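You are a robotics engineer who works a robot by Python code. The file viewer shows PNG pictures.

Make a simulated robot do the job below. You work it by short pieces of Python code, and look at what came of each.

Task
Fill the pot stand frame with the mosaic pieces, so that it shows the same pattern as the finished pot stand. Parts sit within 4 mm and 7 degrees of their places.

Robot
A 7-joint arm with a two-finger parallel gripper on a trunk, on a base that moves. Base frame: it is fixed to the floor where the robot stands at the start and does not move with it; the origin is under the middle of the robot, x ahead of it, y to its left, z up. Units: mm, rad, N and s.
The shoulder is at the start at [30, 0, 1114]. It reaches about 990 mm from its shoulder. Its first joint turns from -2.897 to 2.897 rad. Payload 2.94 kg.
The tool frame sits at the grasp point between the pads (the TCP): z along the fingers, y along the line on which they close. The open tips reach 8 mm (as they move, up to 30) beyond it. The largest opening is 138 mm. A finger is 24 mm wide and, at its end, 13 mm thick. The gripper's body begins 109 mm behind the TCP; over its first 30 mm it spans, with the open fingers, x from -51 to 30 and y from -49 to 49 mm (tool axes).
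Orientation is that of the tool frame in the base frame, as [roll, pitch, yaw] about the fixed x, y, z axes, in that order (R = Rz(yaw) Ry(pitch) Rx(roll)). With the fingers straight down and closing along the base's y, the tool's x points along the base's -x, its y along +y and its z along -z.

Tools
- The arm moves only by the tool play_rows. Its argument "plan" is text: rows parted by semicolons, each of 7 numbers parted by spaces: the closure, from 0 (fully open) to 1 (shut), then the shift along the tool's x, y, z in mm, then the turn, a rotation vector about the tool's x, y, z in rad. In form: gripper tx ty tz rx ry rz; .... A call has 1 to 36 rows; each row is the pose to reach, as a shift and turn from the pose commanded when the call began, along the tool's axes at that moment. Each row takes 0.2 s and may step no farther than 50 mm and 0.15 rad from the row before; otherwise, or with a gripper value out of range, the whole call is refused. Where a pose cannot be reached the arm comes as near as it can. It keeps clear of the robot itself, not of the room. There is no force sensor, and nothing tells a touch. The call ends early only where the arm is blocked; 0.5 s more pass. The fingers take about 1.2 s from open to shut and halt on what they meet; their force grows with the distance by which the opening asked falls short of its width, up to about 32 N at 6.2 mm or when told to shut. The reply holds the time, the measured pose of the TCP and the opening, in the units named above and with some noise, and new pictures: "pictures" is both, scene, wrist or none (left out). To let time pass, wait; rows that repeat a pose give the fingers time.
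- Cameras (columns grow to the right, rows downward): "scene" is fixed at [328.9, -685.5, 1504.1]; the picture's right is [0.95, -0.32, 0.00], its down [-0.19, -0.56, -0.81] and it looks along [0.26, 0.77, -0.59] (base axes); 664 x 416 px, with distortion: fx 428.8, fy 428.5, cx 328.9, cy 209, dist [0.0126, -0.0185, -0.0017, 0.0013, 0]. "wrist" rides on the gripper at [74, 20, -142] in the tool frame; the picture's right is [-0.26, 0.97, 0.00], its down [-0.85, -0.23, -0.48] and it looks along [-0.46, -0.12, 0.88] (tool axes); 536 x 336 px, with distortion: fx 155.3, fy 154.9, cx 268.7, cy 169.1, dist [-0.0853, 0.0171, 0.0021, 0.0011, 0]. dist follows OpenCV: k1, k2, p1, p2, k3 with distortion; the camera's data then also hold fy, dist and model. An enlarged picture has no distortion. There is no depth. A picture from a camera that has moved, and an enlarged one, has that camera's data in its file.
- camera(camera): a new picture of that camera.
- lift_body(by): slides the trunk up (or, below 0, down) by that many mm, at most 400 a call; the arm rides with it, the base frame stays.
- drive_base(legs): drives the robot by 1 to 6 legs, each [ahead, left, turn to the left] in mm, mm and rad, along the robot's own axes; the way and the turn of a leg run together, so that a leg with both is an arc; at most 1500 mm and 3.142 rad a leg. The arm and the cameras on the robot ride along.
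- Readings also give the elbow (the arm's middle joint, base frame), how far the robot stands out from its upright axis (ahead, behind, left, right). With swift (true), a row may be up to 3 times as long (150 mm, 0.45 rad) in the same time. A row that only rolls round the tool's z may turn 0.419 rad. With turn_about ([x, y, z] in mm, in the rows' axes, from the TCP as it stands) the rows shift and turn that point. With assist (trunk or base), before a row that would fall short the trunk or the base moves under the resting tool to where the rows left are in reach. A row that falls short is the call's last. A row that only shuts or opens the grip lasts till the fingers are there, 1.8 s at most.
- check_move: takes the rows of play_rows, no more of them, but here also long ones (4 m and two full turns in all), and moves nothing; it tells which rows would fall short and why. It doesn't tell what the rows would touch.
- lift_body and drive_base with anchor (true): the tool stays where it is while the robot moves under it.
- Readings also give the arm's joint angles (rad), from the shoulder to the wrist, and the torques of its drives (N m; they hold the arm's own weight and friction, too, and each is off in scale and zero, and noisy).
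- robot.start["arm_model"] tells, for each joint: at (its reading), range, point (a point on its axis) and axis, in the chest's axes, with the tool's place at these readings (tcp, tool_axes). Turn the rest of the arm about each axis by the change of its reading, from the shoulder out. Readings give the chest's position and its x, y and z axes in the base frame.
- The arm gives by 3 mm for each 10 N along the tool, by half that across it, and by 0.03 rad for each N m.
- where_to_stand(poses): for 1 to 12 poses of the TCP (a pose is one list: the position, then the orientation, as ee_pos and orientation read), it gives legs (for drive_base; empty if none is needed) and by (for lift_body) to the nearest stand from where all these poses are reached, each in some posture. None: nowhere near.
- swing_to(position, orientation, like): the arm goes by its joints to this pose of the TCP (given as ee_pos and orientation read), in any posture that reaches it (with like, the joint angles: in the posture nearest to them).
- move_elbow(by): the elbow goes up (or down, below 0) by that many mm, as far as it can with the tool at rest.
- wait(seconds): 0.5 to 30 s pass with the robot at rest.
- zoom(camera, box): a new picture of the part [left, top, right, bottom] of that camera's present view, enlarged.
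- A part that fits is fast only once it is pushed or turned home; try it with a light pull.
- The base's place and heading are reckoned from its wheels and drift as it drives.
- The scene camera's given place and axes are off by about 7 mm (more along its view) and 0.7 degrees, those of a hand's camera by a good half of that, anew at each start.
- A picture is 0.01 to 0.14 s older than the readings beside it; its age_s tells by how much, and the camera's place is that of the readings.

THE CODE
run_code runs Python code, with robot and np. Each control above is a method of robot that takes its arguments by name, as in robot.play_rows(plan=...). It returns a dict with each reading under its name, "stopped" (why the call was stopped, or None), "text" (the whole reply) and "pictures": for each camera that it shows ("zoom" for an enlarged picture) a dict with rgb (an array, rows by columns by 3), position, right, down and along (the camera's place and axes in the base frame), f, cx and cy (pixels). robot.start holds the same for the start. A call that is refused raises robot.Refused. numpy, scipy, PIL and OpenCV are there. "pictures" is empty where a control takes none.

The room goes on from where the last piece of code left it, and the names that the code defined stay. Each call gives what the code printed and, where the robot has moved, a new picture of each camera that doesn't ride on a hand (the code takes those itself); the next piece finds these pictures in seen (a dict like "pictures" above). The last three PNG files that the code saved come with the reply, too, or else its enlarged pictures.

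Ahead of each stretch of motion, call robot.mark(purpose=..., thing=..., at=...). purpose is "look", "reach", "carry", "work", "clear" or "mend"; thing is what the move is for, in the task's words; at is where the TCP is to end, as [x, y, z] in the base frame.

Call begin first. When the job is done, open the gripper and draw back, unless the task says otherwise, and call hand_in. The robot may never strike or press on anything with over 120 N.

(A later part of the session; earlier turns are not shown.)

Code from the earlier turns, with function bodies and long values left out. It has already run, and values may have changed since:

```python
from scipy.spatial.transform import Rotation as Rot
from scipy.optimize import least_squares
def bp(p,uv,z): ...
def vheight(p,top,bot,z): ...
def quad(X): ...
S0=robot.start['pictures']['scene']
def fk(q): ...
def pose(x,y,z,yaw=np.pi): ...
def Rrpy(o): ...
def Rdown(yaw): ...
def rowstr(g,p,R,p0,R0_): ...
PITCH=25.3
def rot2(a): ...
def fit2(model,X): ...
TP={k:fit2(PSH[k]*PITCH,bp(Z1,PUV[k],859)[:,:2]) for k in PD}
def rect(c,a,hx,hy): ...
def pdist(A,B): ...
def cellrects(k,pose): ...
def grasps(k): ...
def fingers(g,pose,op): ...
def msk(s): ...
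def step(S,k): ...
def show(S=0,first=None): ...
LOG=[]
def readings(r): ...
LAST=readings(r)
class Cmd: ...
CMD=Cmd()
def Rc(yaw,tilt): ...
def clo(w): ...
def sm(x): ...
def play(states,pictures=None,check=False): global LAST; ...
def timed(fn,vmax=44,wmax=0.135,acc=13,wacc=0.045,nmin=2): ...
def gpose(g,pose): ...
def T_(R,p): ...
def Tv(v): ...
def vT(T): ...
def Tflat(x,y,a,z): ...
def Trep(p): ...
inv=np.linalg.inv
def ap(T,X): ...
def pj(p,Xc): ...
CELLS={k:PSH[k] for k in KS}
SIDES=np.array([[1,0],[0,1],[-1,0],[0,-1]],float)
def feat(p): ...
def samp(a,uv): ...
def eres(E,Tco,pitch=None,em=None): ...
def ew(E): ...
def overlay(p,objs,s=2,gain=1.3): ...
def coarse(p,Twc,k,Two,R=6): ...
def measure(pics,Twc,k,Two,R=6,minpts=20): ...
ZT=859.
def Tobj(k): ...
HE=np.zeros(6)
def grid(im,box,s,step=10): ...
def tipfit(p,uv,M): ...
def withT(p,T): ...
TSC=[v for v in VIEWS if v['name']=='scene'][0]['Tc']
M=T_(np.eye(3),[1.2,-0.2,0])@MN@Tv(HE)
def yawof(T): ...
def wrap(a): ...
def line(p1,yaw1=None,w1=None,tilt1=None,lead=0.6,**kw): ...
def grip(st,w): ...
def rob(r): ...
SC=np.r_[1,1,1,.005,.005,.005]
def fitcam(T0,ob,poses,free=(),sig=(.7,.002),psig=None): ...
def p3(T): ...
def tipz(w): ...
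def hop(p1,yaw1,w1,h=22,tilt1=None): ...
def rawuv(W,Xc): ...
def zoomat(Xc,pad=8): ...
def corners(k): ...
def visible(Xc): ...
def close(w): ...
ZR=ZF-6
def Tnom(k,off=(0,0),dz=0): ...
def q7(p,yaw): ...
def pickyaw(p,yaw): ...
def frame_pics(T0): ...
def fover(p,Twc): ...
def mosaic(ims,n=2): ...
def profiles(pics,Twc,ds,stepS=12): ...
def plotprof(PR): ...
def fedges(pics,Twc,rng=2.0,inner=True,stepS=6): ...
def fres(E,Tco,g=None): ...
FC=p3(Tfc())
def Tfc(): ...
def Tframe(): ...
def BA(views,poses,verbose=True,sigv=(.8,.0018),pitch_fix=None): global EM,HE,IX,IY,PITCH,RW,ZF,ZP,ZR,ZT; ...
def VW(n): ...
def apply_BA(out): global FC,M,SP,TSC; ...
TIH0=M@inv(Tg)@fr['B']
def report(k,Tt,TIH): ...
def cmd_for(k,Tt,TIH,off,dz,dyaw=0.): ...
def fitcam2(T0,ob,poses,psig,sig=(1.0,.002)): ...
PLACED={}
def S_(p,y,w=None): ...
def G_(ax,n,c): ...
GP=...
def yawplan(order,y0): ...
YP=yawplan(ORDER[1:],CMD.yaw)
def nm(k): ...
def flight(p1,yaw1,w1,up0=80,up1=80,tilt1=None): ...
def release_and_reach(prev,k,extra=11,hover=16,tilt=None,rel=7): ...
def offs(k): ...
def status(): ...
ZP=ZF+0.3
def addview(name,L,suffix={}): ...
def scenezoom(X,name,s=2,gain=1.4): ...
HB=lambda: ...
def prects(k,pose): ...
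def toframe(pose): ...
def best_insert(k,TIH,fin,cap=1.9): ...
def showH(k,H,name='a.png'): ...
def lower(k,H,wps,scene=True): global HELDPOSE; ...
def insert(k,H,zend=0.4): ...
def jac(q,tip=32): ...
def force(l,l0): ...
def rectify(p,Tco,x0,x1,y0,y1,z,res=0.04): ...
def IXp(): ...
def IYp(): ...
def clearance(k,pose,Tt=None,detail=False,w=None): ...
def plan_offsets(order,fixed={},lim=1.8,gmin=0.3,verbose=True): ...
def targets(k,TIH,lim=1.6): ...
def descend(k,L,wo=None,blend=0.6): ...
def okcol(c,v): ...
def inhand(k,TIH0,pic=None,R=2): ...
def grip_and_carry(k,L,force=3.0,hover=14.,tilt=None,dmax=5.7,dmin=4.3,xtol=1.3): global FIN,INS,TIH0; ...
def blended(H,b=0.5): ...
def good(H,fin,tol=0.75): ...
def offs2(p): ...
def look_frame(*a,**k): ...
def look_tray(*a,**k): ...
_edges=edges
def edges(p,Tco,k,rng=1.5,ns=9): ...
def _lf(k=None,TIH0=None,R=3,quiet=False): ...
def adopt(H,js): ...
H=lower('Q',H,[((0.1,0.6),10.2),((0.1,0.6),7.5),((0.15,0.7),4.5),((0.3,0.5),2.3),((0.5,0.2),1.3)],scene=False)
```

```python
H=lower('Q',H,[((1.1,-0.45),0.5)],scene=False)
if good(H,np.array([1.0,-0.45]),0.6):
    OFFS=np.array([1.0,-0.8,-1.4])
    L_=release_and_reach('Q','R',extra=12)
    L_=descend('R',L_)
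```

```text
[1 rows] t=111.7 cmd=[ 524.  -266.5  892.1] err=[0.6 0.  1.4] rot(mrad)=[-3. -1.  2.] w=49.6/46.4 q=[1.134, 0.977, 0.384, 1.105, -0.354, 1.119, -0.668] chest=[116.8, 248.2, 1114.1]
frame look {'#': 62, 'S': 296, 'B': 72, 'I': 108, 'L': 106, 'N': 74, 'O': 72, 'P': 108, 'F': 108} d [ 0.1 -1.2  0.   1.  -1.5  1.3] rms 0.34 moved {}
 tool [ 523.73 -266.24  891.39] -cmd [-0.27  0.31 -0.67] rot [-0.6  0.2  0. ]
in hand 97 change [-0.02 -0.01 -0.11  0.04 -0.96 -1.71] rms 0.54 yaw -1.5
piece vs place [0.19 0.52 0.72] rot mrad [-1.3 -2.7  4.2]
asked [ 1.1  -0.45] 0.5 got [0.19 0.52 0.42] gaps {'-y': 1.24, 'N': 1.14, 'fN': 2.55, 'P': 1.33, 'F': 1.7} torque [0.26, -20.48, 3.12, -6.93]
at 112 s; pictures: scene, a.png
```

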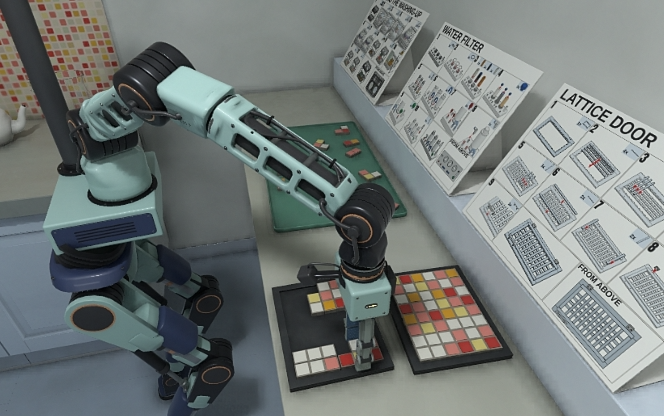

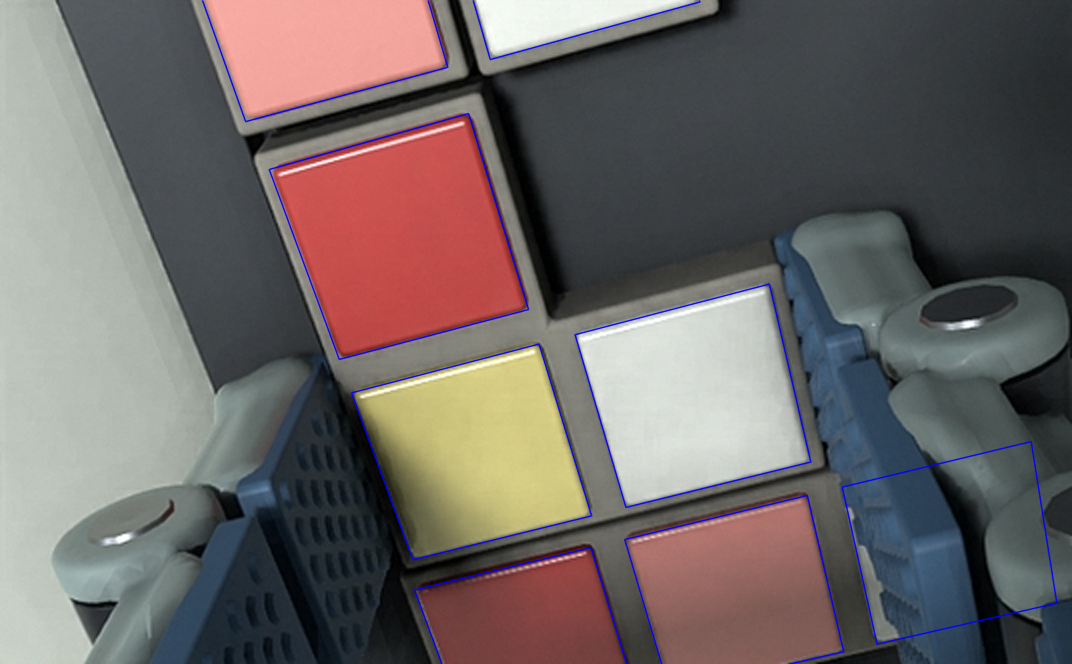

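```python
H=lower('Q',H,[((0.85,-0.35),0.4)],scene=False)
if good(H,np.array([0.9,-0.45]),0.65):
    OFFS=np.array([1.0,-0.8,-1.4])
    L_=release_and_reach('Q','R',extra=12)
    L_=descend('R',L_)
```

```text
[1 rows] t=112.2 cmd=[ 524.6 -267.5  892. ] err=[-0.3  0.1  0.4] rot(mrad)=[ 0. -2. -3.] w=49.6/46.4 q=[1.133, 0.983, 0.384, 1.096, -0.353, 1.122, -0.663] chest=[116.8, 248.2, 1114.2]
frame look {'#': 61, 'S': 312, 'B': 72, 'I': 108, 'L': 107, 'N': 67, 'O': 72, 'P': 108, 'F': 108} d [ 1.  -0.2  0.4  1.2 -1.6  0.4] rms 0.35 moved {}
 tool [ 524.23 -267.42  891.27] -cmd [-0.37  0.08 -0.77] rot [ 0.3 -0.4 -4. ]
in hand 99 change [ 0.   -0.01 -0.13  0.14 -0.45 -2.05] rms 0.57 yaw -1.1
piece vs place [ 0.79 -0.54  0.58] rot mrad [-0.3 -2.6 -4.4]
asked [ 0.85 -0.35] 0.4 got [ 0.79 -0.54  0.27] gaps {'-y': 0.22, 'N': 0.42, 'fN': 1.68, 'P': 1.97, 'F': 2.33} torque [-0.17, -20.55, 2.59, -7.5]
[1 rows] t=113.0 cmd=[ 524.6 -267.5  892. ] err=[-0.3  0.1  0.4] rot(mrad)=[-2.  0. -3.] w=56.4/56.4 q=[1.133, 0.983, 0.382, 1.096, -0.353, 1.122, -0.663] chest=[116.8, 248.2, 1114.2]
released Q shift [ 0.07  0.01 -0.86]
placed {'B': [-0.21, 0.58, -0.05], 'I': [-0.09, 0.62, -0.09], 'L': [0.39, -0.31, -0.07], 'N': [0.35, -0.54, 0.1], 'O': [0.83, -0.58, -0.41], 'P': [-0.12, 0.11, -0.18], 'F': [-0.63, 0.05, -0.54], 'Q': [0.87, -0.53, -0.3]}
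[17 rows] t=117.1 cmd=[758.6 140.8 909.3] err=[-0.   0.7  0.4] rot(mrad)=[-2.  5. -3.] w=36.0/36.2 q=[0.309, 0.888, 0.248, 1.19, -0.218, 1.091, 0.929] chest=[116.8, 248.2, 1114.1]
tray look {'R': 72, 'M': 98} d [ 0.  -0.4  0.8  1.3  1.3  0.3] rms 0.6 moved [-0.071  0.938 -0.01 ]
 tool [758.46 141.   906.78] -cmd [-0.17  0.23 -2.54] rot [ 2.7  2.6 -3.2]
grip centre in tool [[-0.84  0.92 43.01]]
[4 rows] t=118.1 cmd=[759.1 141.2 888.6] err=[-0.2  0.2  0.4] rot(mrad)=[-2.  5.  4.] w=36.0/36.2 q=[0.304, 0.916, 0.241, 1.199, -0.22, 1.054, 0.934] chest=[116.8, 248.2, 1114.1]
tray look {'R': 58, 'M': 90} d [-0.6 -0.5  1.  -1.5 -1.5 -1.2] rms 0.43 moved [ 0.544 -0.748  0.008]
 tool [759.24 141.95 887.26] -cmd [ 0.12  0.71 -1.36] rot [-1.9  4.3  3.2]
grip centre in tool [-1.98 -0.17 23.5 ] depth 4.4
at 118 s; pictures: scene, a.png, b.png
```

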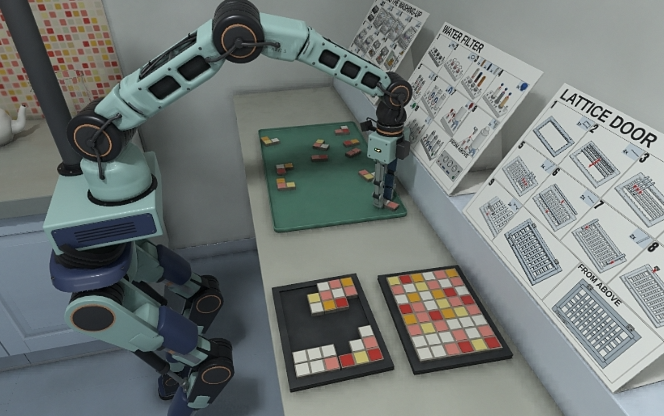

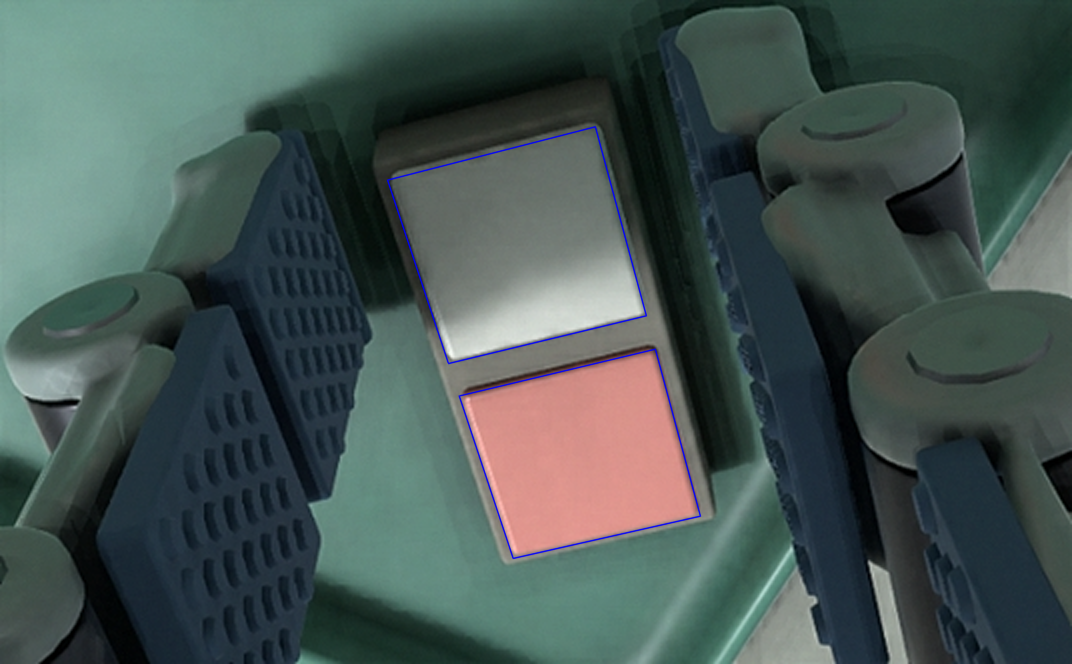

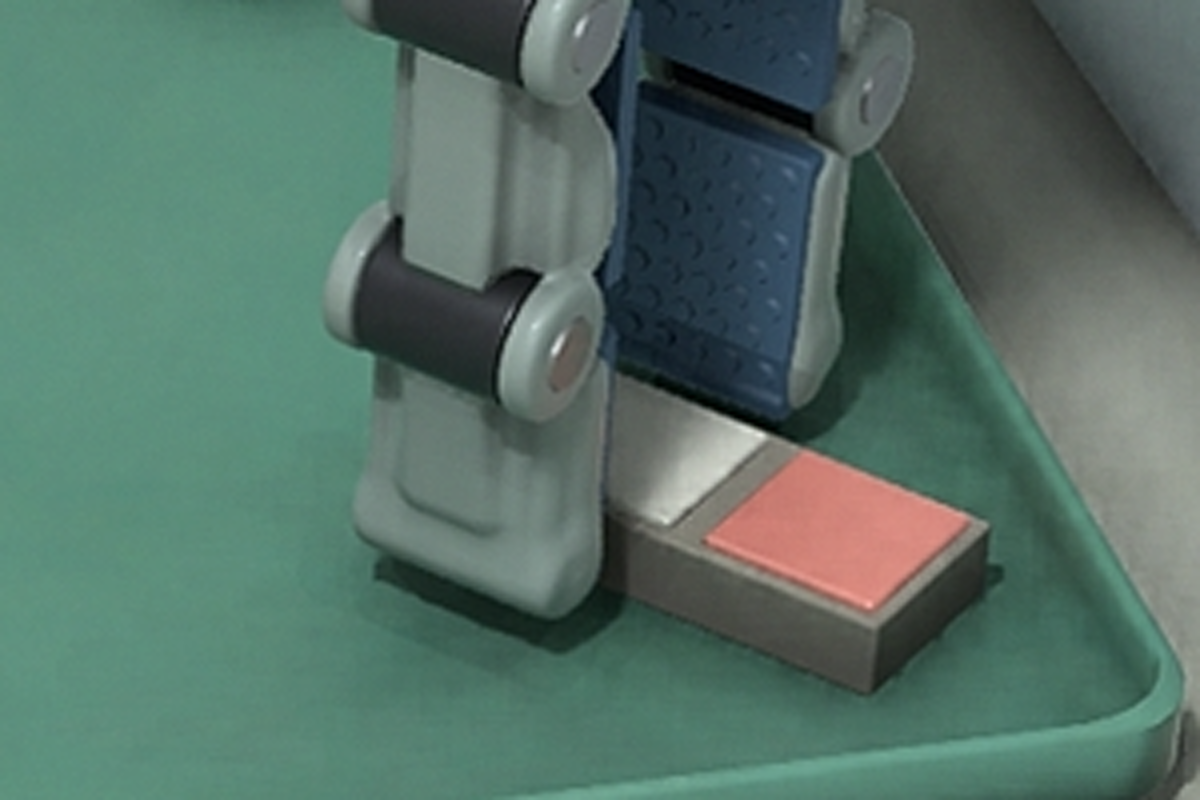

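```python
DEPTH=6.0;OFFS2=np.array([0.0,-0.9,-0.3])
H=grip_and_carry('R',L_,hover=14.5,dmin=5,dmax=7.5);DEPTH=4.9
```

```text
[1 rows] t=118.8 cmd=[759.7 140.2 887.3] err=[0.1 0.1 0.6] rot(mrad)=[-2.  5.  4.] w=29.1/29.2 q=[0.307, 0.923, 0.239, 1.192, -0.22, 1.056, 0.929] chest=[116.8, 248.2, 1114.1]
[1 rows] t=119.4 cmd=[759.7 140.2 887.3] err=[0.  0.1 0.6] rot(mrad)=[-2.  5.  4.] w=25.0/21.2 q=[0.307, 0.923, 0.239, 1.192, -0.22, 1.056, 0.929] chest=[116.8, 248.2, 1114.1]
tray look {'R': 42} d [ 0.  -0.2  0.3  0.7 -0.1 -0.1] rms 0.36 moved [ 0.245 -1.84   0.007]
 tool [760.65 138.14 886.38] -cmd [ 0.96 -2.05 -0.97] rot [-0.2  2.3  4.3]
gripped: centre [ 0.3  -0.12 22.61] depth 5.29 width 25.0
x {'R': 1.49, 'M': 0.97, 'C': 0.97, 'D': 1.34, 'J': 1.34, 'H': 1.33, 'A': 1.38, 'G': 1.38}
y {'C': 1.8, 'E': 1.22, 'K': 1.67, 'A': 1.0, 'G': 1.8}
final [-0.09 -0.59] {'P': 0.99, 'F': 1.43, 'Q': 0.79} insert [0.46 1.59] {'P': 1.54, 'F': 2.91, 'Q': 1.45}
[16 rows] t=123.1 cmd=[ 504.5 -222.4  905.6] err=[1.8 0.7 1.8] rot(mrad)=[-4. -2. -3.] w=25.0/21.2 q=[0.953, 0.792, 0.056, 1.36, -0.049, 0.988, 0.78] chest=[116.8, 248.2, 1114.3]
frame look {'#': 114, 'S': 467, 'B': 68, 'I': 108, 'L': 108, 'N': 83, 'O': 72, 'P': 30, 'F': 24} d [ 1.  -0.7  0.5 -1.7 -0.9 -0.3] rms 0.37 moved {}
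 tool [ 504.89 -222.44  905.28] -cmd [ 0.38 -0.09 -0.29] rot [-3.3 -1.8 -3.1]
in hand 54 change [-0.07 -0.13  0.03  1.   -2.37 10.4 ] rms 0.89 yaw -17.3
piece vs place [ 0.68  2.4  14.91] rot mrad [-6.6 -5.1  7.3]
at 123 s; pictures: scene, a.png
```

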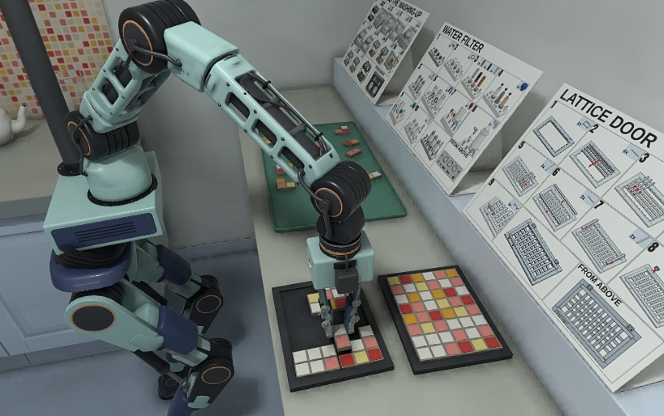

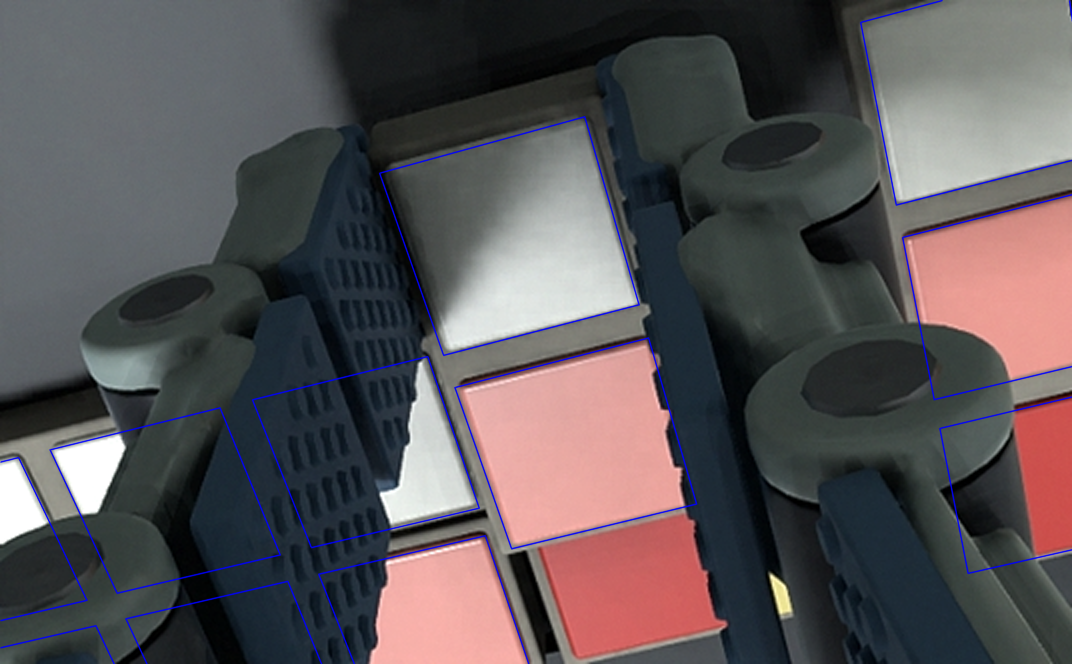

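```python
def inhand(k,TIH0,pic=None,R=2):
    p=pic or zoomat(ap(inv(M)@TIH0,corners(k)))
    E=measure([p],M,k,TIH0,R);E=E[E[:,8]==0];c=np.r_[GP[k]['c'],0];C=T_(np.eye(3),c)
    def P(x): return TIH0@C@Tv(x*SC)@inv(C)
    def f(x):
        T=P(x);u=T[:3,1 if GP[k]['ax'] else 0];u=u*np.sign(u[1])
        return np.r_[rob(x[:3]/[2,2,.1]),x[3:5]*.005/.003,(-u[0]+0.003)/0.002,(ap(T,c)[0,1]-0.03)/0.08,rob(eres(E,inv(M)@T)*ew(E))]
    s=least_squares(f,np.zeros(6));T=P(s.x)
    print('in hand',len(E),'change',(s.x*SC*[1,1,1,1e3,1e3,1e3]).round(2),'rms',np.sqrt((s.fun**2).mean()).round(2),'yaw',round(wrap(4*yawof(T))/4*1e3,1),'c',ap(T,c)[0].round(2))
    return T,p
H=look_frame('R',TIH0)
H=lower('R',H,[((0.45,2.0),13),((0.4,1.8),11.4)],scene=False)
```

```text
frame look {'#': 114, 'S': 467, 'B': 68, 'I': 108, 'L': 108, 'N': 83, 'O': 72, 'P': 30, 'F': 23} d [ 1.  -0.7  0.5 -1.8 -0.9 -0.3] rms 0.37 moved {}
 tool [ 504.89 -222.44  905.28] -cmd [ 0.38 -0.09 -0.29] rot [-3.4 -1.8 -3.1]
in hand 49 change [-0.06  0.03  0.03  0.26 -1.69 -1.85] rms 1.0 yaw -5.0 c [ 0.36 -0.09 22.59]
piece vs place [ 0.82  2.39 14.93] rot mrad [-6.  -4.3 -5. ]
[2 rows] t=123.9 cmd=[ 504.  -222.9  902.3] err=[1.  0.4 0.9] rot(mrad)=[-0. -2. -0.] w=25.0/21.2 q=[0.955, 0.799, 0.058, 1.361, -0.051, 0.981, 0.771] chest=[116.8, 248.2, 1114.3]
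frame look {'#': 97, 'S': 452, 'B': 63, 'I': 108, 'L': 108, 'N': 83, 'O': 72, 'P': 38, 'F': 30, 'Q': 19} d [ 1.2 -0.9  0.4 -1.9 -3.3 -0.9] rms 0.4 moved {'P': [0.05, -0.37, -12.16]}
 tool [ 504.81 -222.87  901.03] -cmd [ 0.84  0.03 -1.31] rot [-3.1 -2.1  0.9]
in hand 49 change [-0.06  0.02  0.02  0.46 -1.43 -1.81] rms 1.03 yaw -5.1 c [ 0.36 -0.1  22.59]
piece vs place [ 0.9   1.97 10.66] rot mrad [-5.4 -4.8  4.1]
asked [0.4 1.8] 11.4 got [ 0.9   1.97 10.36] gaps {'P': 1.98, 'F': 3.25, 'Q': 0.91} torque [-0.2, -19.56, 0.33, -6.68]
at 124 s; pictures: scene, a.png
```

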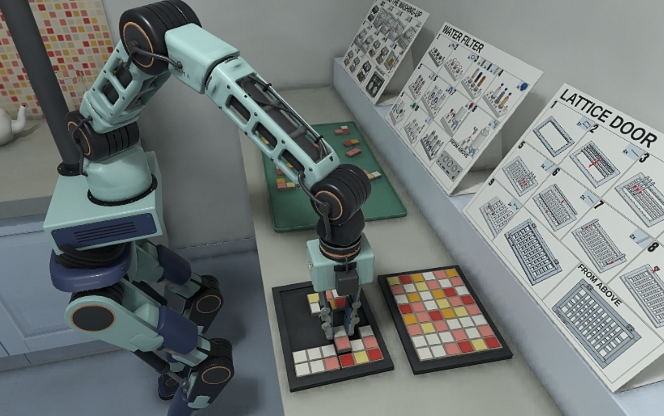

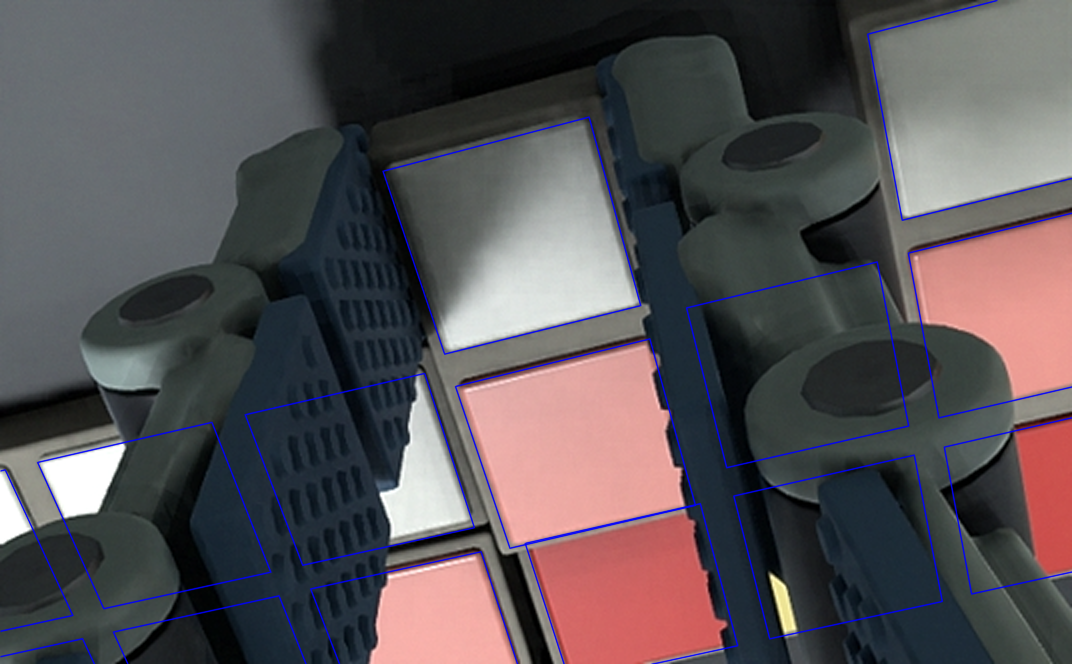

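```python
H=lower('R',H,[((0.5,1.8),9.3),((0.45,1.6),6.5),((0.4,1.0),3.5),((0.3,0.2),1.4)],scene=False)
if H['d'][2]<3: H=lower('R',H,[((0.1,-0.9),0.5)],scene=False)
```

```text
[4 rows] t=124.9 cmd=[ 503.3 -224.6  893.4] err=[1.1 1.1 2.7] rot(mrad)=[-1. -1. -3.] w=25.0/21.2 q=[0.955, 0.813, 0.054, 1.36, -0.047, 0.967, 0.777] chest=[116.8, 248.1, 1114.3]
frame look {'#': 81, 'S': 446, 'B': 60, 'I': 104, 'L': 108, 'N': 86, 'O': 72, 'P': 35, 'F': 33, 'Q': 25} d [-0.7 -1.   1.1 -1.  -1.5 -0.9] rms 0.4 moved {'P': [0.1, -0.21, -8.94]}
 tool [ 504.57 -224.19  892.91] -cmd [ 1.29  0.43 -0.46] rot [-2.6 -1.4 -3.8]
in hand 47 change [ 0.07 -0.01 -0.01  0.83  0.71 -2.14] rms 0.96 yaw -4.8 c [ 0.23 -0.13 22.63]
piece vs place [0.59 0.52 2.47] rot mrad [-2.9 -4.4 -5.1]
asked [0.3 0.2] 1.4 got [0.59 0.52 2.17] gaps {'P': 1.62, 'fP': 3.58, 'F': 1.98, 'Q': 1.43, 'fQ': 3.75} torque [0.22, -19.22, 0.35, -7.01]
[1 rows] t=125.3 cmd=[ 502.6 -226.   891.7] err=[1.8 0.5 0.8] rot(mrad)=[-2. -1.  2.] w=25.0/21.2 q=[0.956, 0.819, 0.054, 1.356, -0.049, 0.965, 0.768] chest=[116.8, 248.1, 1114.3]
frame look {'#': 80, 'S': 194, 'B': 58, 'I': 99, 'L': 108, 'N': 83, 'O': 72, 'P': 36, 'F': 34, 'Q': 28} d [ 0.5  0.1 -0.2 -0.9 -0.5 -0.5] rms 0.43 moved {}
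 tool [ 504.19 -225.48  890.65] -cmd [ 1.61  0.5  -1.06] rot [-2.6 -1.5 -0.4]
in hand 46 change [ 0.01  0.01  0.01  0.6  -0.67 -2.  ] rms 0.91 yaw -4.9 c [ 0.29 -0.11 22.6 ]
piece vs place [ 0.49 -0.75  0.25] rot mrad [-4.2 -4.3  3.6]
asked [ 0.1 -0.9] 0.5 got [ 0.49 -0.75 -0.05] gaps {'P': 1.57, 'fP': 2.12, 'F': 2.1, 'Q': 0.59, 'fQ': 2.61} torque [0.09, -19.47, 0.58, -6.89]
at 125 s; pictures: scene, a.png
```

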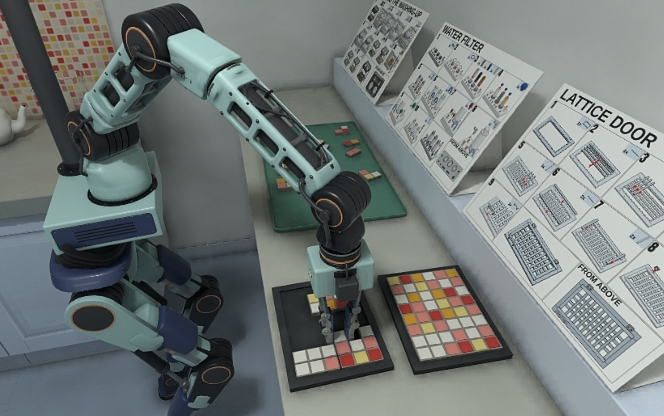

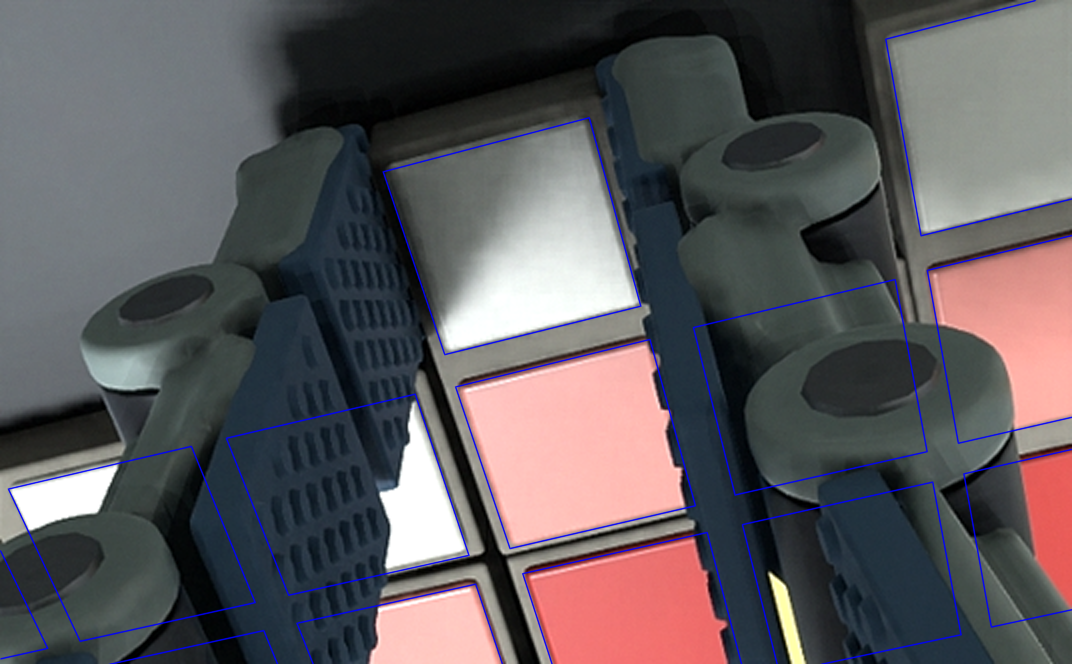

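```python
H=lower('R',H,[((-0.3,-0.85),0.3)],scene=False)
if good(H,np.array([-0.3,-0.8]),0.6):
    OFFS=np.array([0.6,-0.6,-1.4])
    L_=release_and_reach('R','M')
    L_=descend('M',L_)
```

```text
[1 rows] t=125.7 cmd=[ 501.8 -226.   892.1] err=[ 1.  -0.9  0.3] rot(mrad)=[-2. -1.  5.] w=25.0/21.2 q=[0.958, 0.817, 0.054, 1.36, -0.049, 0.963, 0.764] chest=[116.8, 248.2, 1114.3]
frame look {'#': 80, 'S': 196, 'B': 56, 'I': 98, 'L': 108, 'N': 86, 'O': 72, 'P': 38, 'F': 33, 'Q': 32} d [ 0.  -0.6 -0.5 -2.1 -0.7  0.9] rms 0.44 moved {}
 tool [ 502.94 -225.96  890.54] -cmd [ 1.1   0.05 -1.51] rot [-2.8 -1.5  3.4]
in hand 47 change [ 0.01  0.    0.01  0.53 -0.65 -2.24] rms 0.94 yaw -4.7 c [ 0.28 -0.12 22.61]
piece vs place [-0.73 -1.35  0.14] rot mrad [-4.4 -4.3  3.6]
asked [-0.3  -0.85] 0.3 got [-0.73 -1.35 -0.16] gaps {'P': 0.35, 'fP': 1.51, 'F': 0.88, 'Q': -0.0, 'fQ': 2.02} torque [0.31, -19.73, 0.71, -6.69]
[1 rows] t=126.3 cmd=[ 501.8 -226.   892.1] err=[ 1.  -1.2  0.4] rot(mrad)=[-3. -1. -2.] w=30.8/31.2 q=[0.958, 0.819, 0.054, 1.358, -0.047, 0.965, 0.768] chest=[116.8, 248.2, 1114.3]
released R shift [ 0.05  0.11 -0.27]
placed {'B': [-0.21, 0.58, -0.05], 'I': [-0.09, 0.62, -0.09], 'L': [0.39, -0.31, -0.07], 'N': [0.35, -0.54, 0.1], 'O': [0.83, -0.58, -0.41], 'P': [-0.12, 0.11, -0.18], 'F': [-0.63, 0.05, -0.54], 'Q': [0.87, -0.53, -0.3], 'R': [-0.69, -1.24, 0.19]}
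[20 rows] t=130.7 cmd=[765.6 278.5 908.2] err=[ 0.1 -0.5  1.7] rot(mrad)=[0. 2. 1.] w=59.9/60.4 q=[0.227, 0.927, 0.503, 1.201, -0.442, 1.121, 0.086] chest=[116.8, 248.2, 1114.7]
tray look {'M': 108, 'H': 63, 'G': 72, 'E': 69} d [ 0.8 -1.4  0.7  2.2 -0.5 -1.4] rms 0.32 moved [ 0.131  0.138 -0.   ]
 tool [766.44 277.61 907.3 ] -cmd [ 0.83 -0.86 -0.95] rot [ 1.   4.1 -0.1]
grip centre in tool [[-0.15  0.33 43.53]]
[4 rows] t=132.0 cmd=[765.8 278.7 887.9] err=[0.1 0.1 2. ] rot(mrad)=[0. 2. 1.] w=59.9/60.4 q=[0.22, 0.953, 0.49, 1.211, -0.449, 1.082, 0.093] chest=[116.8, 248.2, 1114.7]
tray look {'M': 108, 'G': 72, 'E': 56} d [-0.7 -1.   0.5  2.3 -1.4 -0.4] rms 0.39 moved [0.345 0.16  0.001]
 tool [766.64 278.74 886.63] -cmd [ 0.87  0.06 -1.29] rot [1.3 5.5 0.1]
grip centre in tool [-0.06 -0.63 22.86] depth 4.97
at 132 s; pictures: scene, a.png, b.png
```

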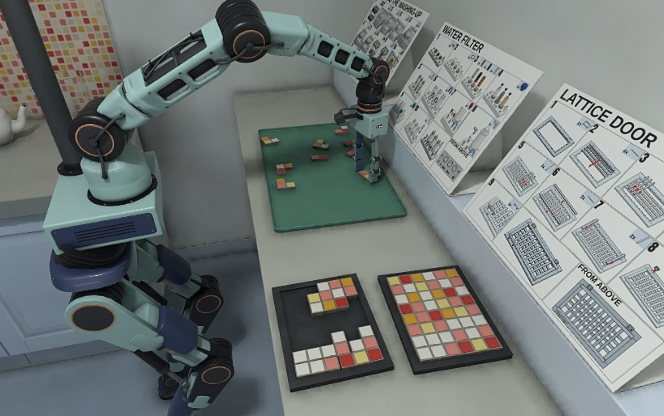

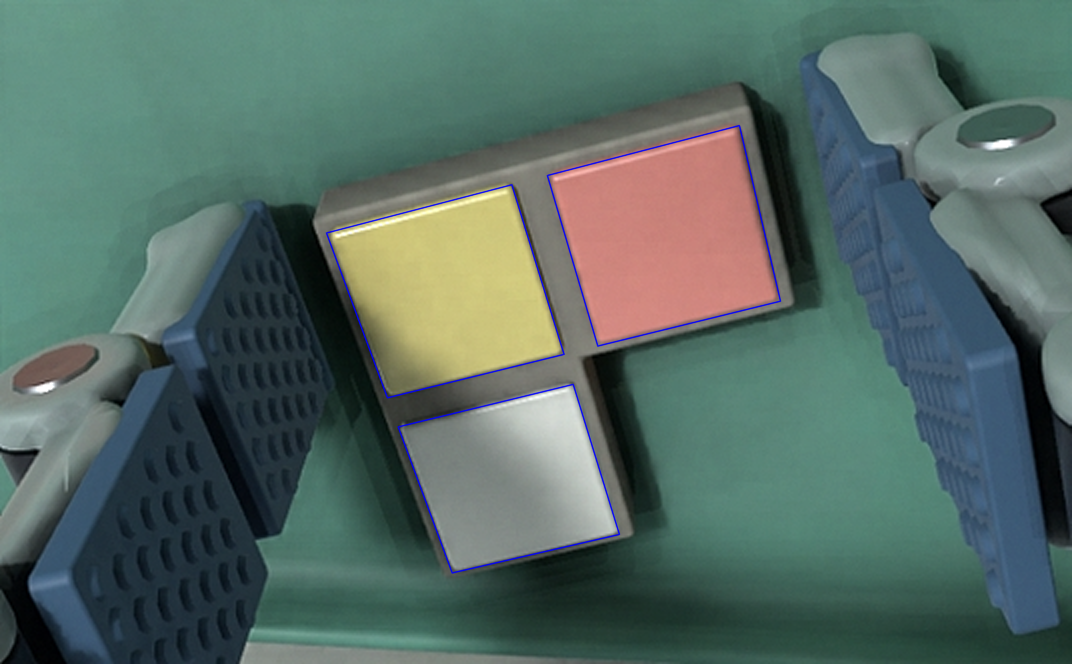

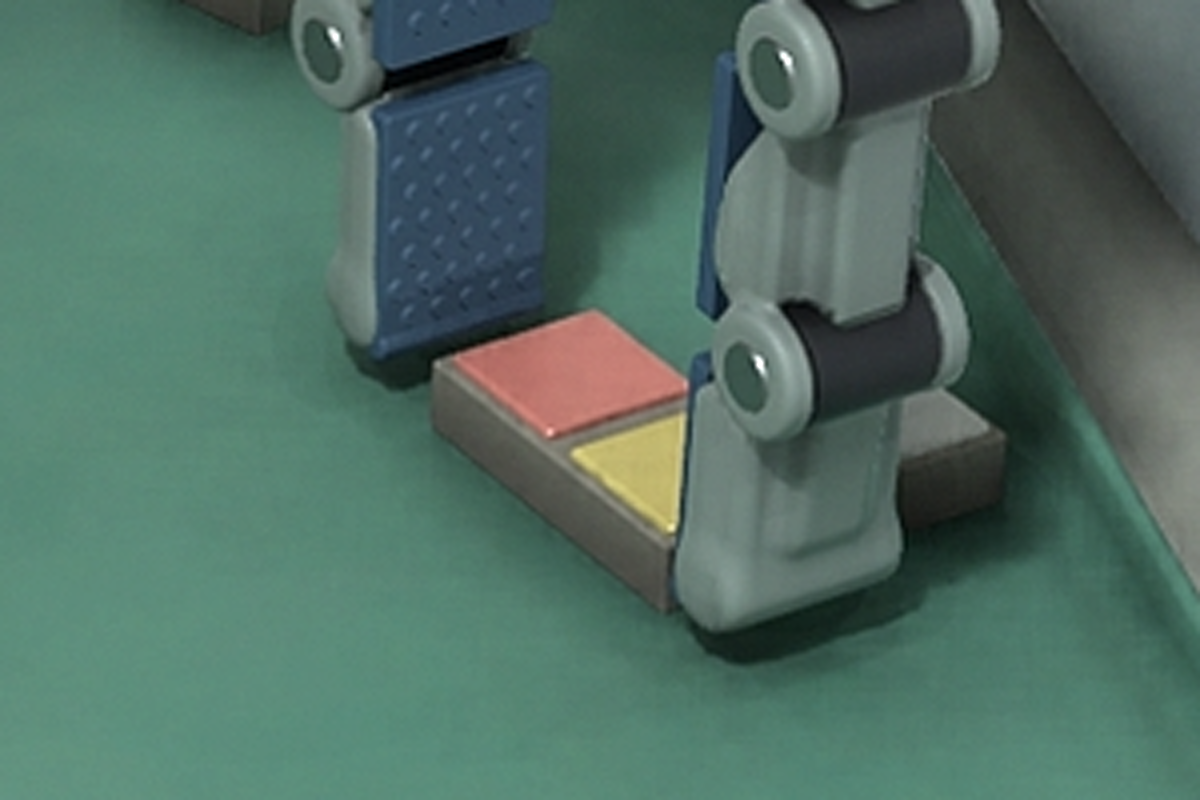

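```python
OFFS2=np.array([0.4,-0.4,-0.5])
H=grip_and_carry('M',L_,hover=14.5)
if H: H=lower('M',H,[(INS,12.9),(INS,11.6)],scene=False)
```

```text
[1 rows] t=132.7 cmd=[765.8 278.7 887.9] err=[0.  0.  1.9] rot(mrad)=[0. 2. 1.] w=49.6/46.4 q=[0.22, 0.953, 0.49, 1.213, -0.449, 1.082, 0.093] chest=[116.8, 248.2, 1114.7]
tray look {'M': 106, 'G': 72, 'E': 57} d [-0.6 -1.1  0.5  1.4 -1.7 -0.5] rms 0.4 moved [-0.16  0.67  0.  ]
 tool [766.53 278.66 886.61] -cmd [ 0.76 -0.02 -1.3 ] rot [0.6 4.7 0. ]
gripped: centre [-0.15  0.13 22.85] depth 4.98 width 49.6
x {'M': 1.27, 'C': 0.97, 'D': 1.34, 'J': 1.34, 'H': 1.03, 'A': 1.38, 'G': 1.38}
y {'C': 1.8, 'E': 1.22, 'K': 1.67, 'A': 1.0, 'G': 1.8}
final [ 0.75 -1.02] {'+x': 0.1, 'N': 0.5, 'Q': 0.49, 'R': 2.44} insert [-0.81  1.38] {'+x': 1.66, 'N': 2.1, 'Q': 2.89, 'R': 0.9}
[20 rows] t=137.2 cmd=[ 542.4 -200.8  906. ] err=[ 0.2 -1.8  1.4] rot(mrad)=[0. 0. 4.] w=49.6/46.4 q=[0.89, 0.82, 0.068, 1.312, -0.059, 1.012, 0.845] chest=[116.5, 248.7, 1114.1]
frame look {'#': 111, 'S': 840, 'B': 72, 'I': 85, 'L': 90, 'N': 95, 'O': 71, 'F': 32, 'Q': 87, 'R': 38} d [-0.1 -0.7  0.8 -1.2 -2.  -0.3] rms 0.38 moved {}
 tool [ 542.61 -202.63  904.84] -cmd [ 0.2  -1.83 -1.17] rot [-1.  -0.2  3.4]
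in hand 105 change [ 0.01  0.12 -0.05 -0.05  1.9   0.92] rms 0.64 yaw -2.3 c [-0.28  0.12 22.9 ]
piece vs place [-0.86 -0.32 14.14] rot mrad [-5.4 -0.6  4.3]
[2 rows] t=137.8 cmd=[ 542.7 -199.1  903.8] err=[ 1.5 -1.5  0.4] rot(mrad)=[1. 0. 1.] w=49.6/46.4 q=[0.885, 0.82, 0.065, 1.319, -0.058, 1.004, 0.857] chest=[116.6, 248.6, 1114.1]
frame look {'#': 111, 'S': 846, 'B': 72, 'I': 84, 'L': 88, 'N': 99, 'O': 72, 'P': 23, 'F': 38, 'Q': 88, 'R': 43} d [ 0.9 -0.1 -0.5  0.2 -0.7  0.7] rms 0.38 moved {}
 tool [ 543.73 -200.35  902.48] -cmd [ 1.06 -1.21 -1.28] rot [-1.4 -0.3 -1.2]
in hand 105 change [ 0.01  0.13 -0.06 -0.18  1.98  0.91] rms 0.64 yaw -2.3 c [-0.28  0.12 22.91]
piece vs place [-0.05  2.07 11.78] rot mrad [-5.7 -0.8 -4.7]
asked [-0.81  1.38] 11.6 got [-0.05  2.07 11.48] gaps {'+x': 0.81, 'N': 1.37, 'Q': 3.67, 'R': 1.52} torque [0.22, -19.37, 0.56, -6.93]
at 138 s; pictures: scene, a.png
```

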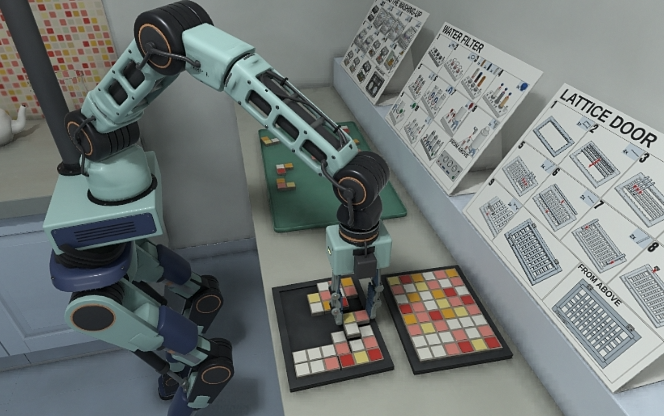

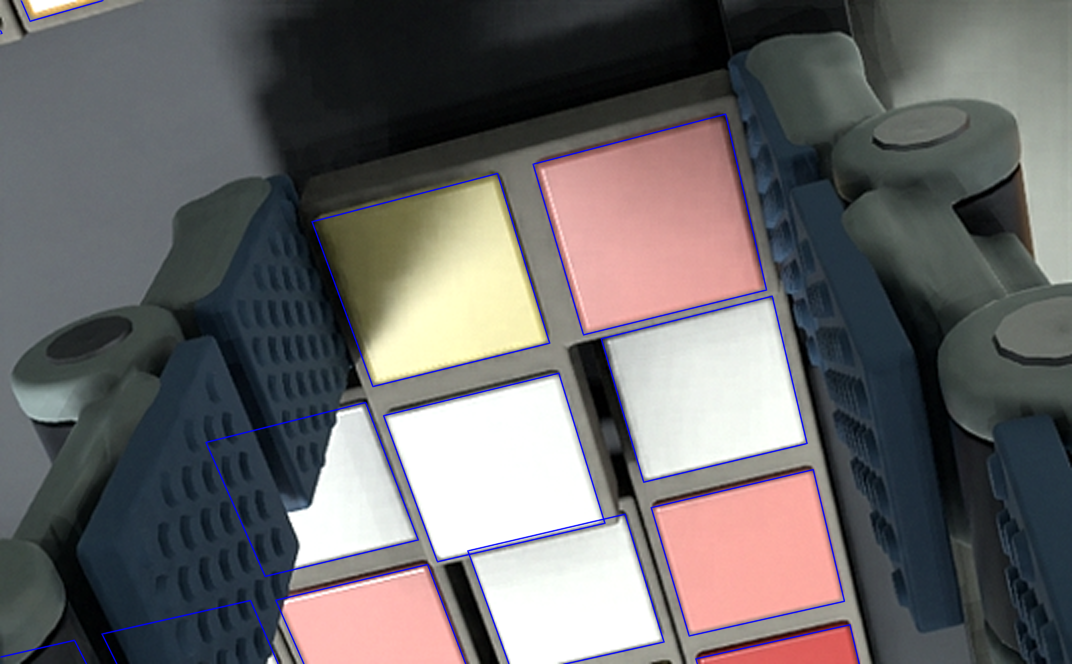

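```python
H=lower('M',H,[((-0.2,1.8),10.2),((-0.4,1.5),7.3),((-0.5,1.1),4.2),((-0.3,0.4),2.2),((-0.1,0.0),1.4)],scene=False)
if H['d'][2]<3: H=lower('M',H,[((0.55,-1.0),0.5)],scene=False)
```

```text
[5 rows] t=139.2 cmd=[ 542.4 -201.2  893.7] err=[-0.4 -0.5 -0.2] rot(mrad)=[ 1.  0. -4.] w=49.6/46.4 q=[0.887, 0.834, 0.063, 1.323, -0.058, 0.986, 0.852] chest=[116.6, 248.6, 1114.1]
frame look {'#': 110, 'S': 455, 'B': 72, 'I': 86, 'L': 91, 'N': 107, 'O': 72, 'P': 25, 'F': 44, 'Q': 99, 'R': 53} d [-0.5 -0.2 -0.9 -0.9 -0.2  0.2] rms 0.41 moved {'P': [-0.5, -0.12, 2.29], 'Q': [0.14, -0.26, 3.93], 'R': [-0.49, 0.06, 4.9]}
 tool [ 541.98 -202.07  892.27] -cmd [-0.4  -0.9  -1.41] rot [-0.8  0.5 -5.6]
in hand 98 change [ 0.01  0.14 -0.04  2.55  1.74  1.57] rms 0.63 yaw -2.9 c [-0.29  0.12 22.89]
piece vs place [-1.65  0.2   1.62] rot mrad [-7.9  0.3 -3.7]
asked [-0.1  0. ] 1.4 got [-1.65  0.2   1.31] gaps {'+x': 2.42, 'N': 1.62, 'fN': 3.93, 'Q': 1.78, 'R': -0.05} torque [0.01, -19.37, 0.42, -7.19]
[1 rows] t=139.7 cmd=[ 544.4 -202.5  892.9] err=[-0.1 -0.5 -0.3] rot(mrad)=[-1.  2.  0.] w=49.6/46.4 q=[0.887, 0.841, 0.065, 1.314, -0.059, 0.99, 0.845] chest=[116.5, 248.7, 1114.1]
frame look {'#': 110, 'S': 453, 'B': 72, 'I': 83, 'L': 89, 'N': 108, 'O': 72, 'P': 26, 'F': 39, 'Q': 99, 'R': 48} d [-0.5 -1.2  0.2 -0.3  0.3 -1. ] rms 0.4 moved {'P': [-0.49, -0.22, -1.9], 'R': [-0.47, 0.06, 3.48]}
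 tool [ 543.5  -202.85  891.16] -cmd [-0.93 -0.32 -1.71] rot [0.1 1.4 0.2]
in hand 99 change [ 0.    0.15 -0.05  1.7   1.98  1.36] rms 0.63 yaw -2.7 c [-0.3   0.13 22.9 ]
piece vs place [ 0.02 -0.47  0.49] rot mrad [-6.2  1.   5.5]
asked [ 0.55 -1.  ] 0.5 got [ 0.02 -0.47  0.18] gaps {'+x': 0.81, 'N': 1.12, 'fN': 3.53, 'Q': 0.93, 'R': 1.82} torque [-0.12, -19.45, 0.69, -6.64]
at 140 s; pictures: scene, a.png
```

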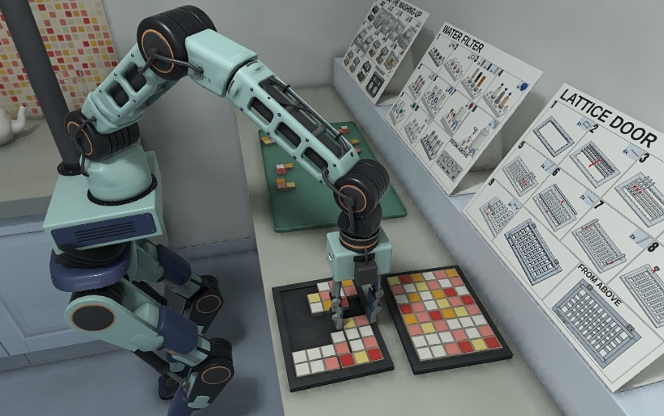

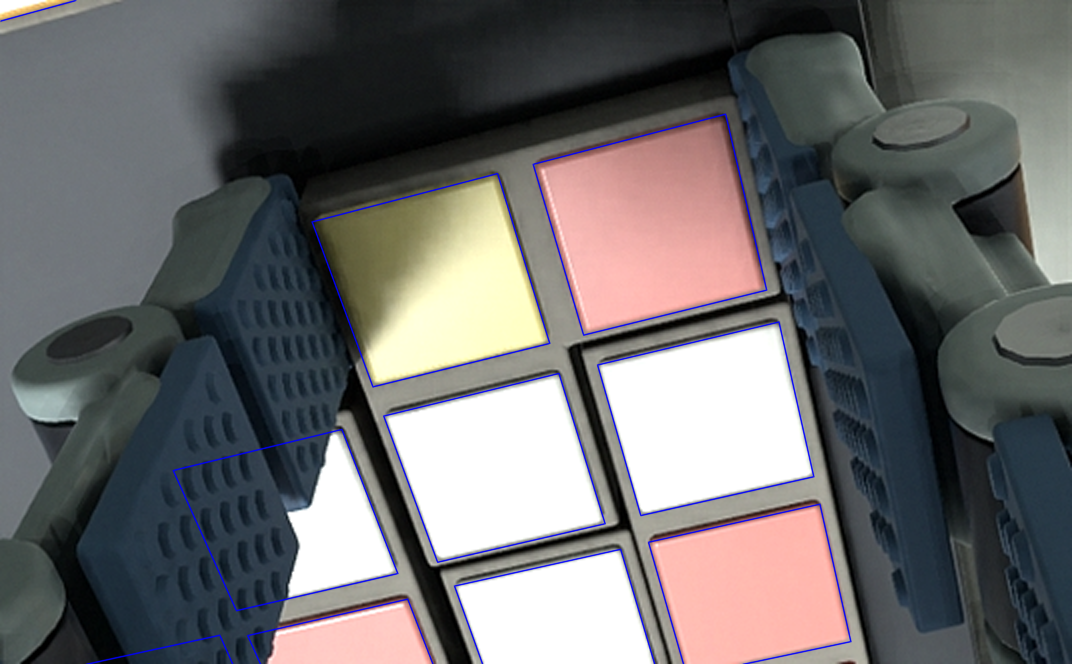

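```python
adopt(H,'PRQ')
a=TP['C'][2];TILT=np.radians(4)*np.array([np.sin(a),-np.cos(a),0])
g=GP['C'];c,y=gpose(g,TP['C']);print(c,np.degrees(y),np.degrees(YP['C']))
tz=Rc(y,TILT)[:,2];print(tz)
for h in(16,-5): print(play([(np.r_[c,ZT+h]-tz*28-OFFS,y,TILT,CMD.w)],check=True))
print(bp(withT(S0,TSC),[(352,117),(375,150),(420,215)],852).round(0))
```

```text
[785.2541141  569.16509827] 171.2121817324977 [171.10506503 174.86339055]
[ 0.06893759 -0.0106571  -0.99756405]
every row is in reach
every row is in reach
[[882. 683. 852.]
 [860. 423. 852.]
 [829.  68. 852.]]
at 140 s; pictures: scene
```

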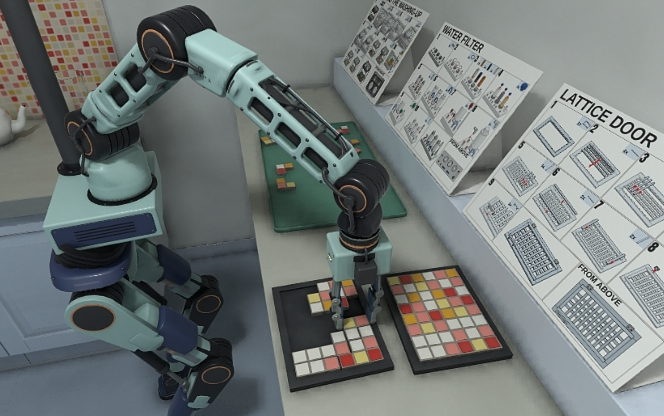

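```python
L_=release_and_reach('M','C',extra=11,tilt=TILT)
```

```text
[1 rows] t=140.5 cmd=[ 544.4 -202.5  892.9] err=[-0.7 -0.7  0. ] rot(mrad)=[-1. -1.  0.] w=56.2/56.4 q=[0.885, 0.845, 0.065, 1.311, -0.059, 0.99, 0.845] chest=[116.5, 248.7, 1114.1]
released M shift [ 0.68 -0.27 -0.91]
placed {'B': [-0.21, 0.58, -0.05], 'I': [-0.09, 0.62, -0.09], 'L': [0.39, -0.31, -0.07], 'N': [0.35, -0.54, 0.1], 'O': [0.83, -0.58, -0.41], 'P': [-0.58, -0.15, -0.28], 'F': [-0.63, 0.05, -0.54], 'Q': [1.03, -0.77, -0.06], 'R': [-1.16, -1.22, 0.39], 'M': [0.71, -0.67, 0.26]}
[24 rows] t=145.8 cmd=[782.7 570.1 909.2] err=[-0.  -0.7  1.3] rot(mrad)=[-2.  4. -4.] w=35.2/35.2 q=[-0.377, 1.222, 0.403, 0.552, -0.429, 1.361, 0.752] chest=[115.7, 249.6, 1113.4]
tray look {'C': 82, 'D': 108, 'E': 40, 'H': 56, 'G': 61} d [-0.6 -0.5  0.9 -0.5 -2.8 -0.2] rms 0.55 moved [ 0.046 -0.013 -0.002]
 tool [782.78 569.29 908.21] -cmd [ 0.07 -0.78 -1.04] rot [-0.8  4.3 -4.5]
grip centre in tool [[ 0.41  0.33 44.51]]
at 146 s; pictures: scene, a.png
```

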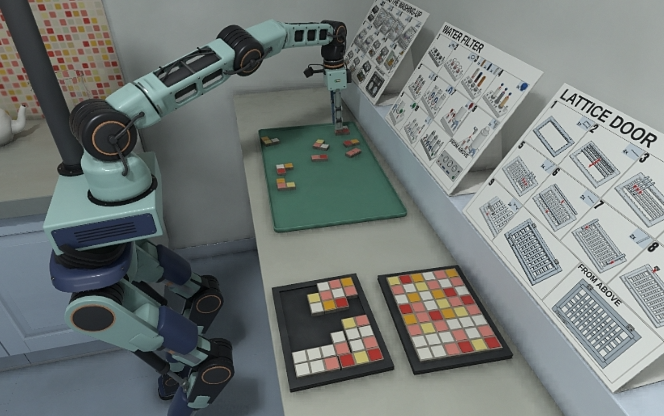

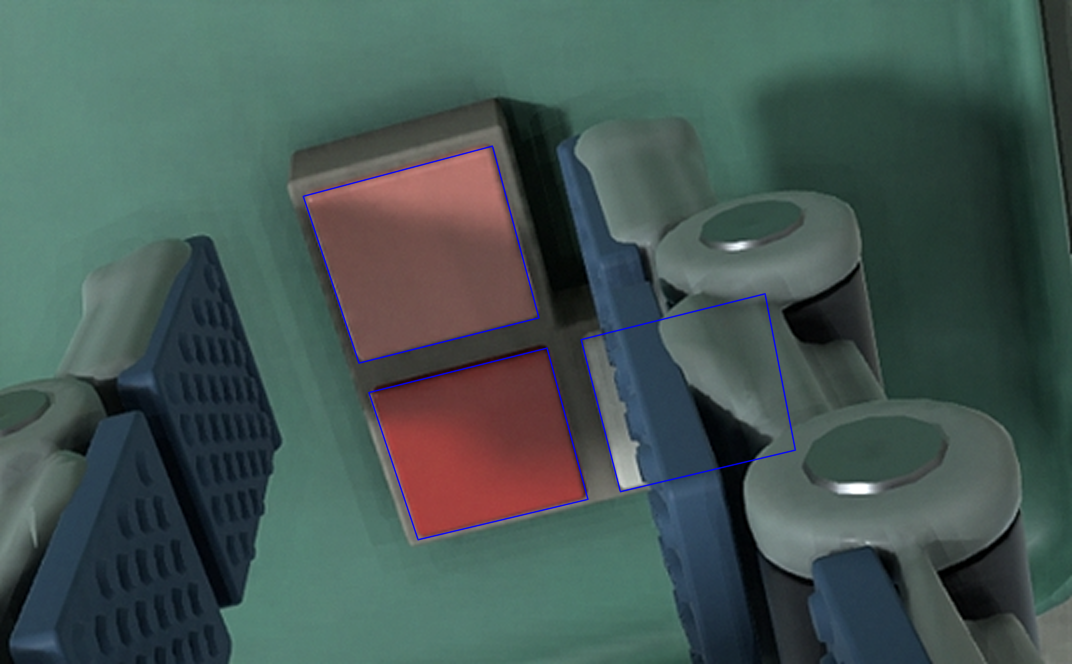

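```python
DEPTH=4.8;OFFS=np.array([0.3,-0.6,-1.2])
L_=descend('C',L_)
def settle():
    global LAST
    r=robot.wait(seconds=0.5);LAST=readings(r);LOG.append(dict(LAST,cp=CMD.p.copy(),cy=CMD.yaw,ct=CMD.tilt.copy(),cw=CMD.w));print('waited',r['t'],r['joint angles'])
```

```text
[4 rows] t=147.3 cmd=[783.3 570.2 887.9] err=[ 0.7 -0.8  0.8] rot(mrad)=[0. 4. 1.] w=35.2/35.2 q=[-0.375, 1.246, 0.398, 0.564, -0.429, 1.323, 0.745] chest=[115.7, 249.6, 1113.4]
tray look {'C': 82, 'D': 108, 'E': 36, 'H': 50, 'G': 59} d [ 0.2 -0.9  0.3  0.6 -2.3  1.3] rms 0.63 moved [ 0.162  0.045 -0.002]
 tool [784.3  569.41 886.8 ] -cmd [ 1.01 -0.75 -1.14] rot [0.5 2.6 0.1]
grip centre in tool [ 0.37 -0.02 23.06] depth 4.84
at 147 s; pictures: scene, a.png, b.png
```

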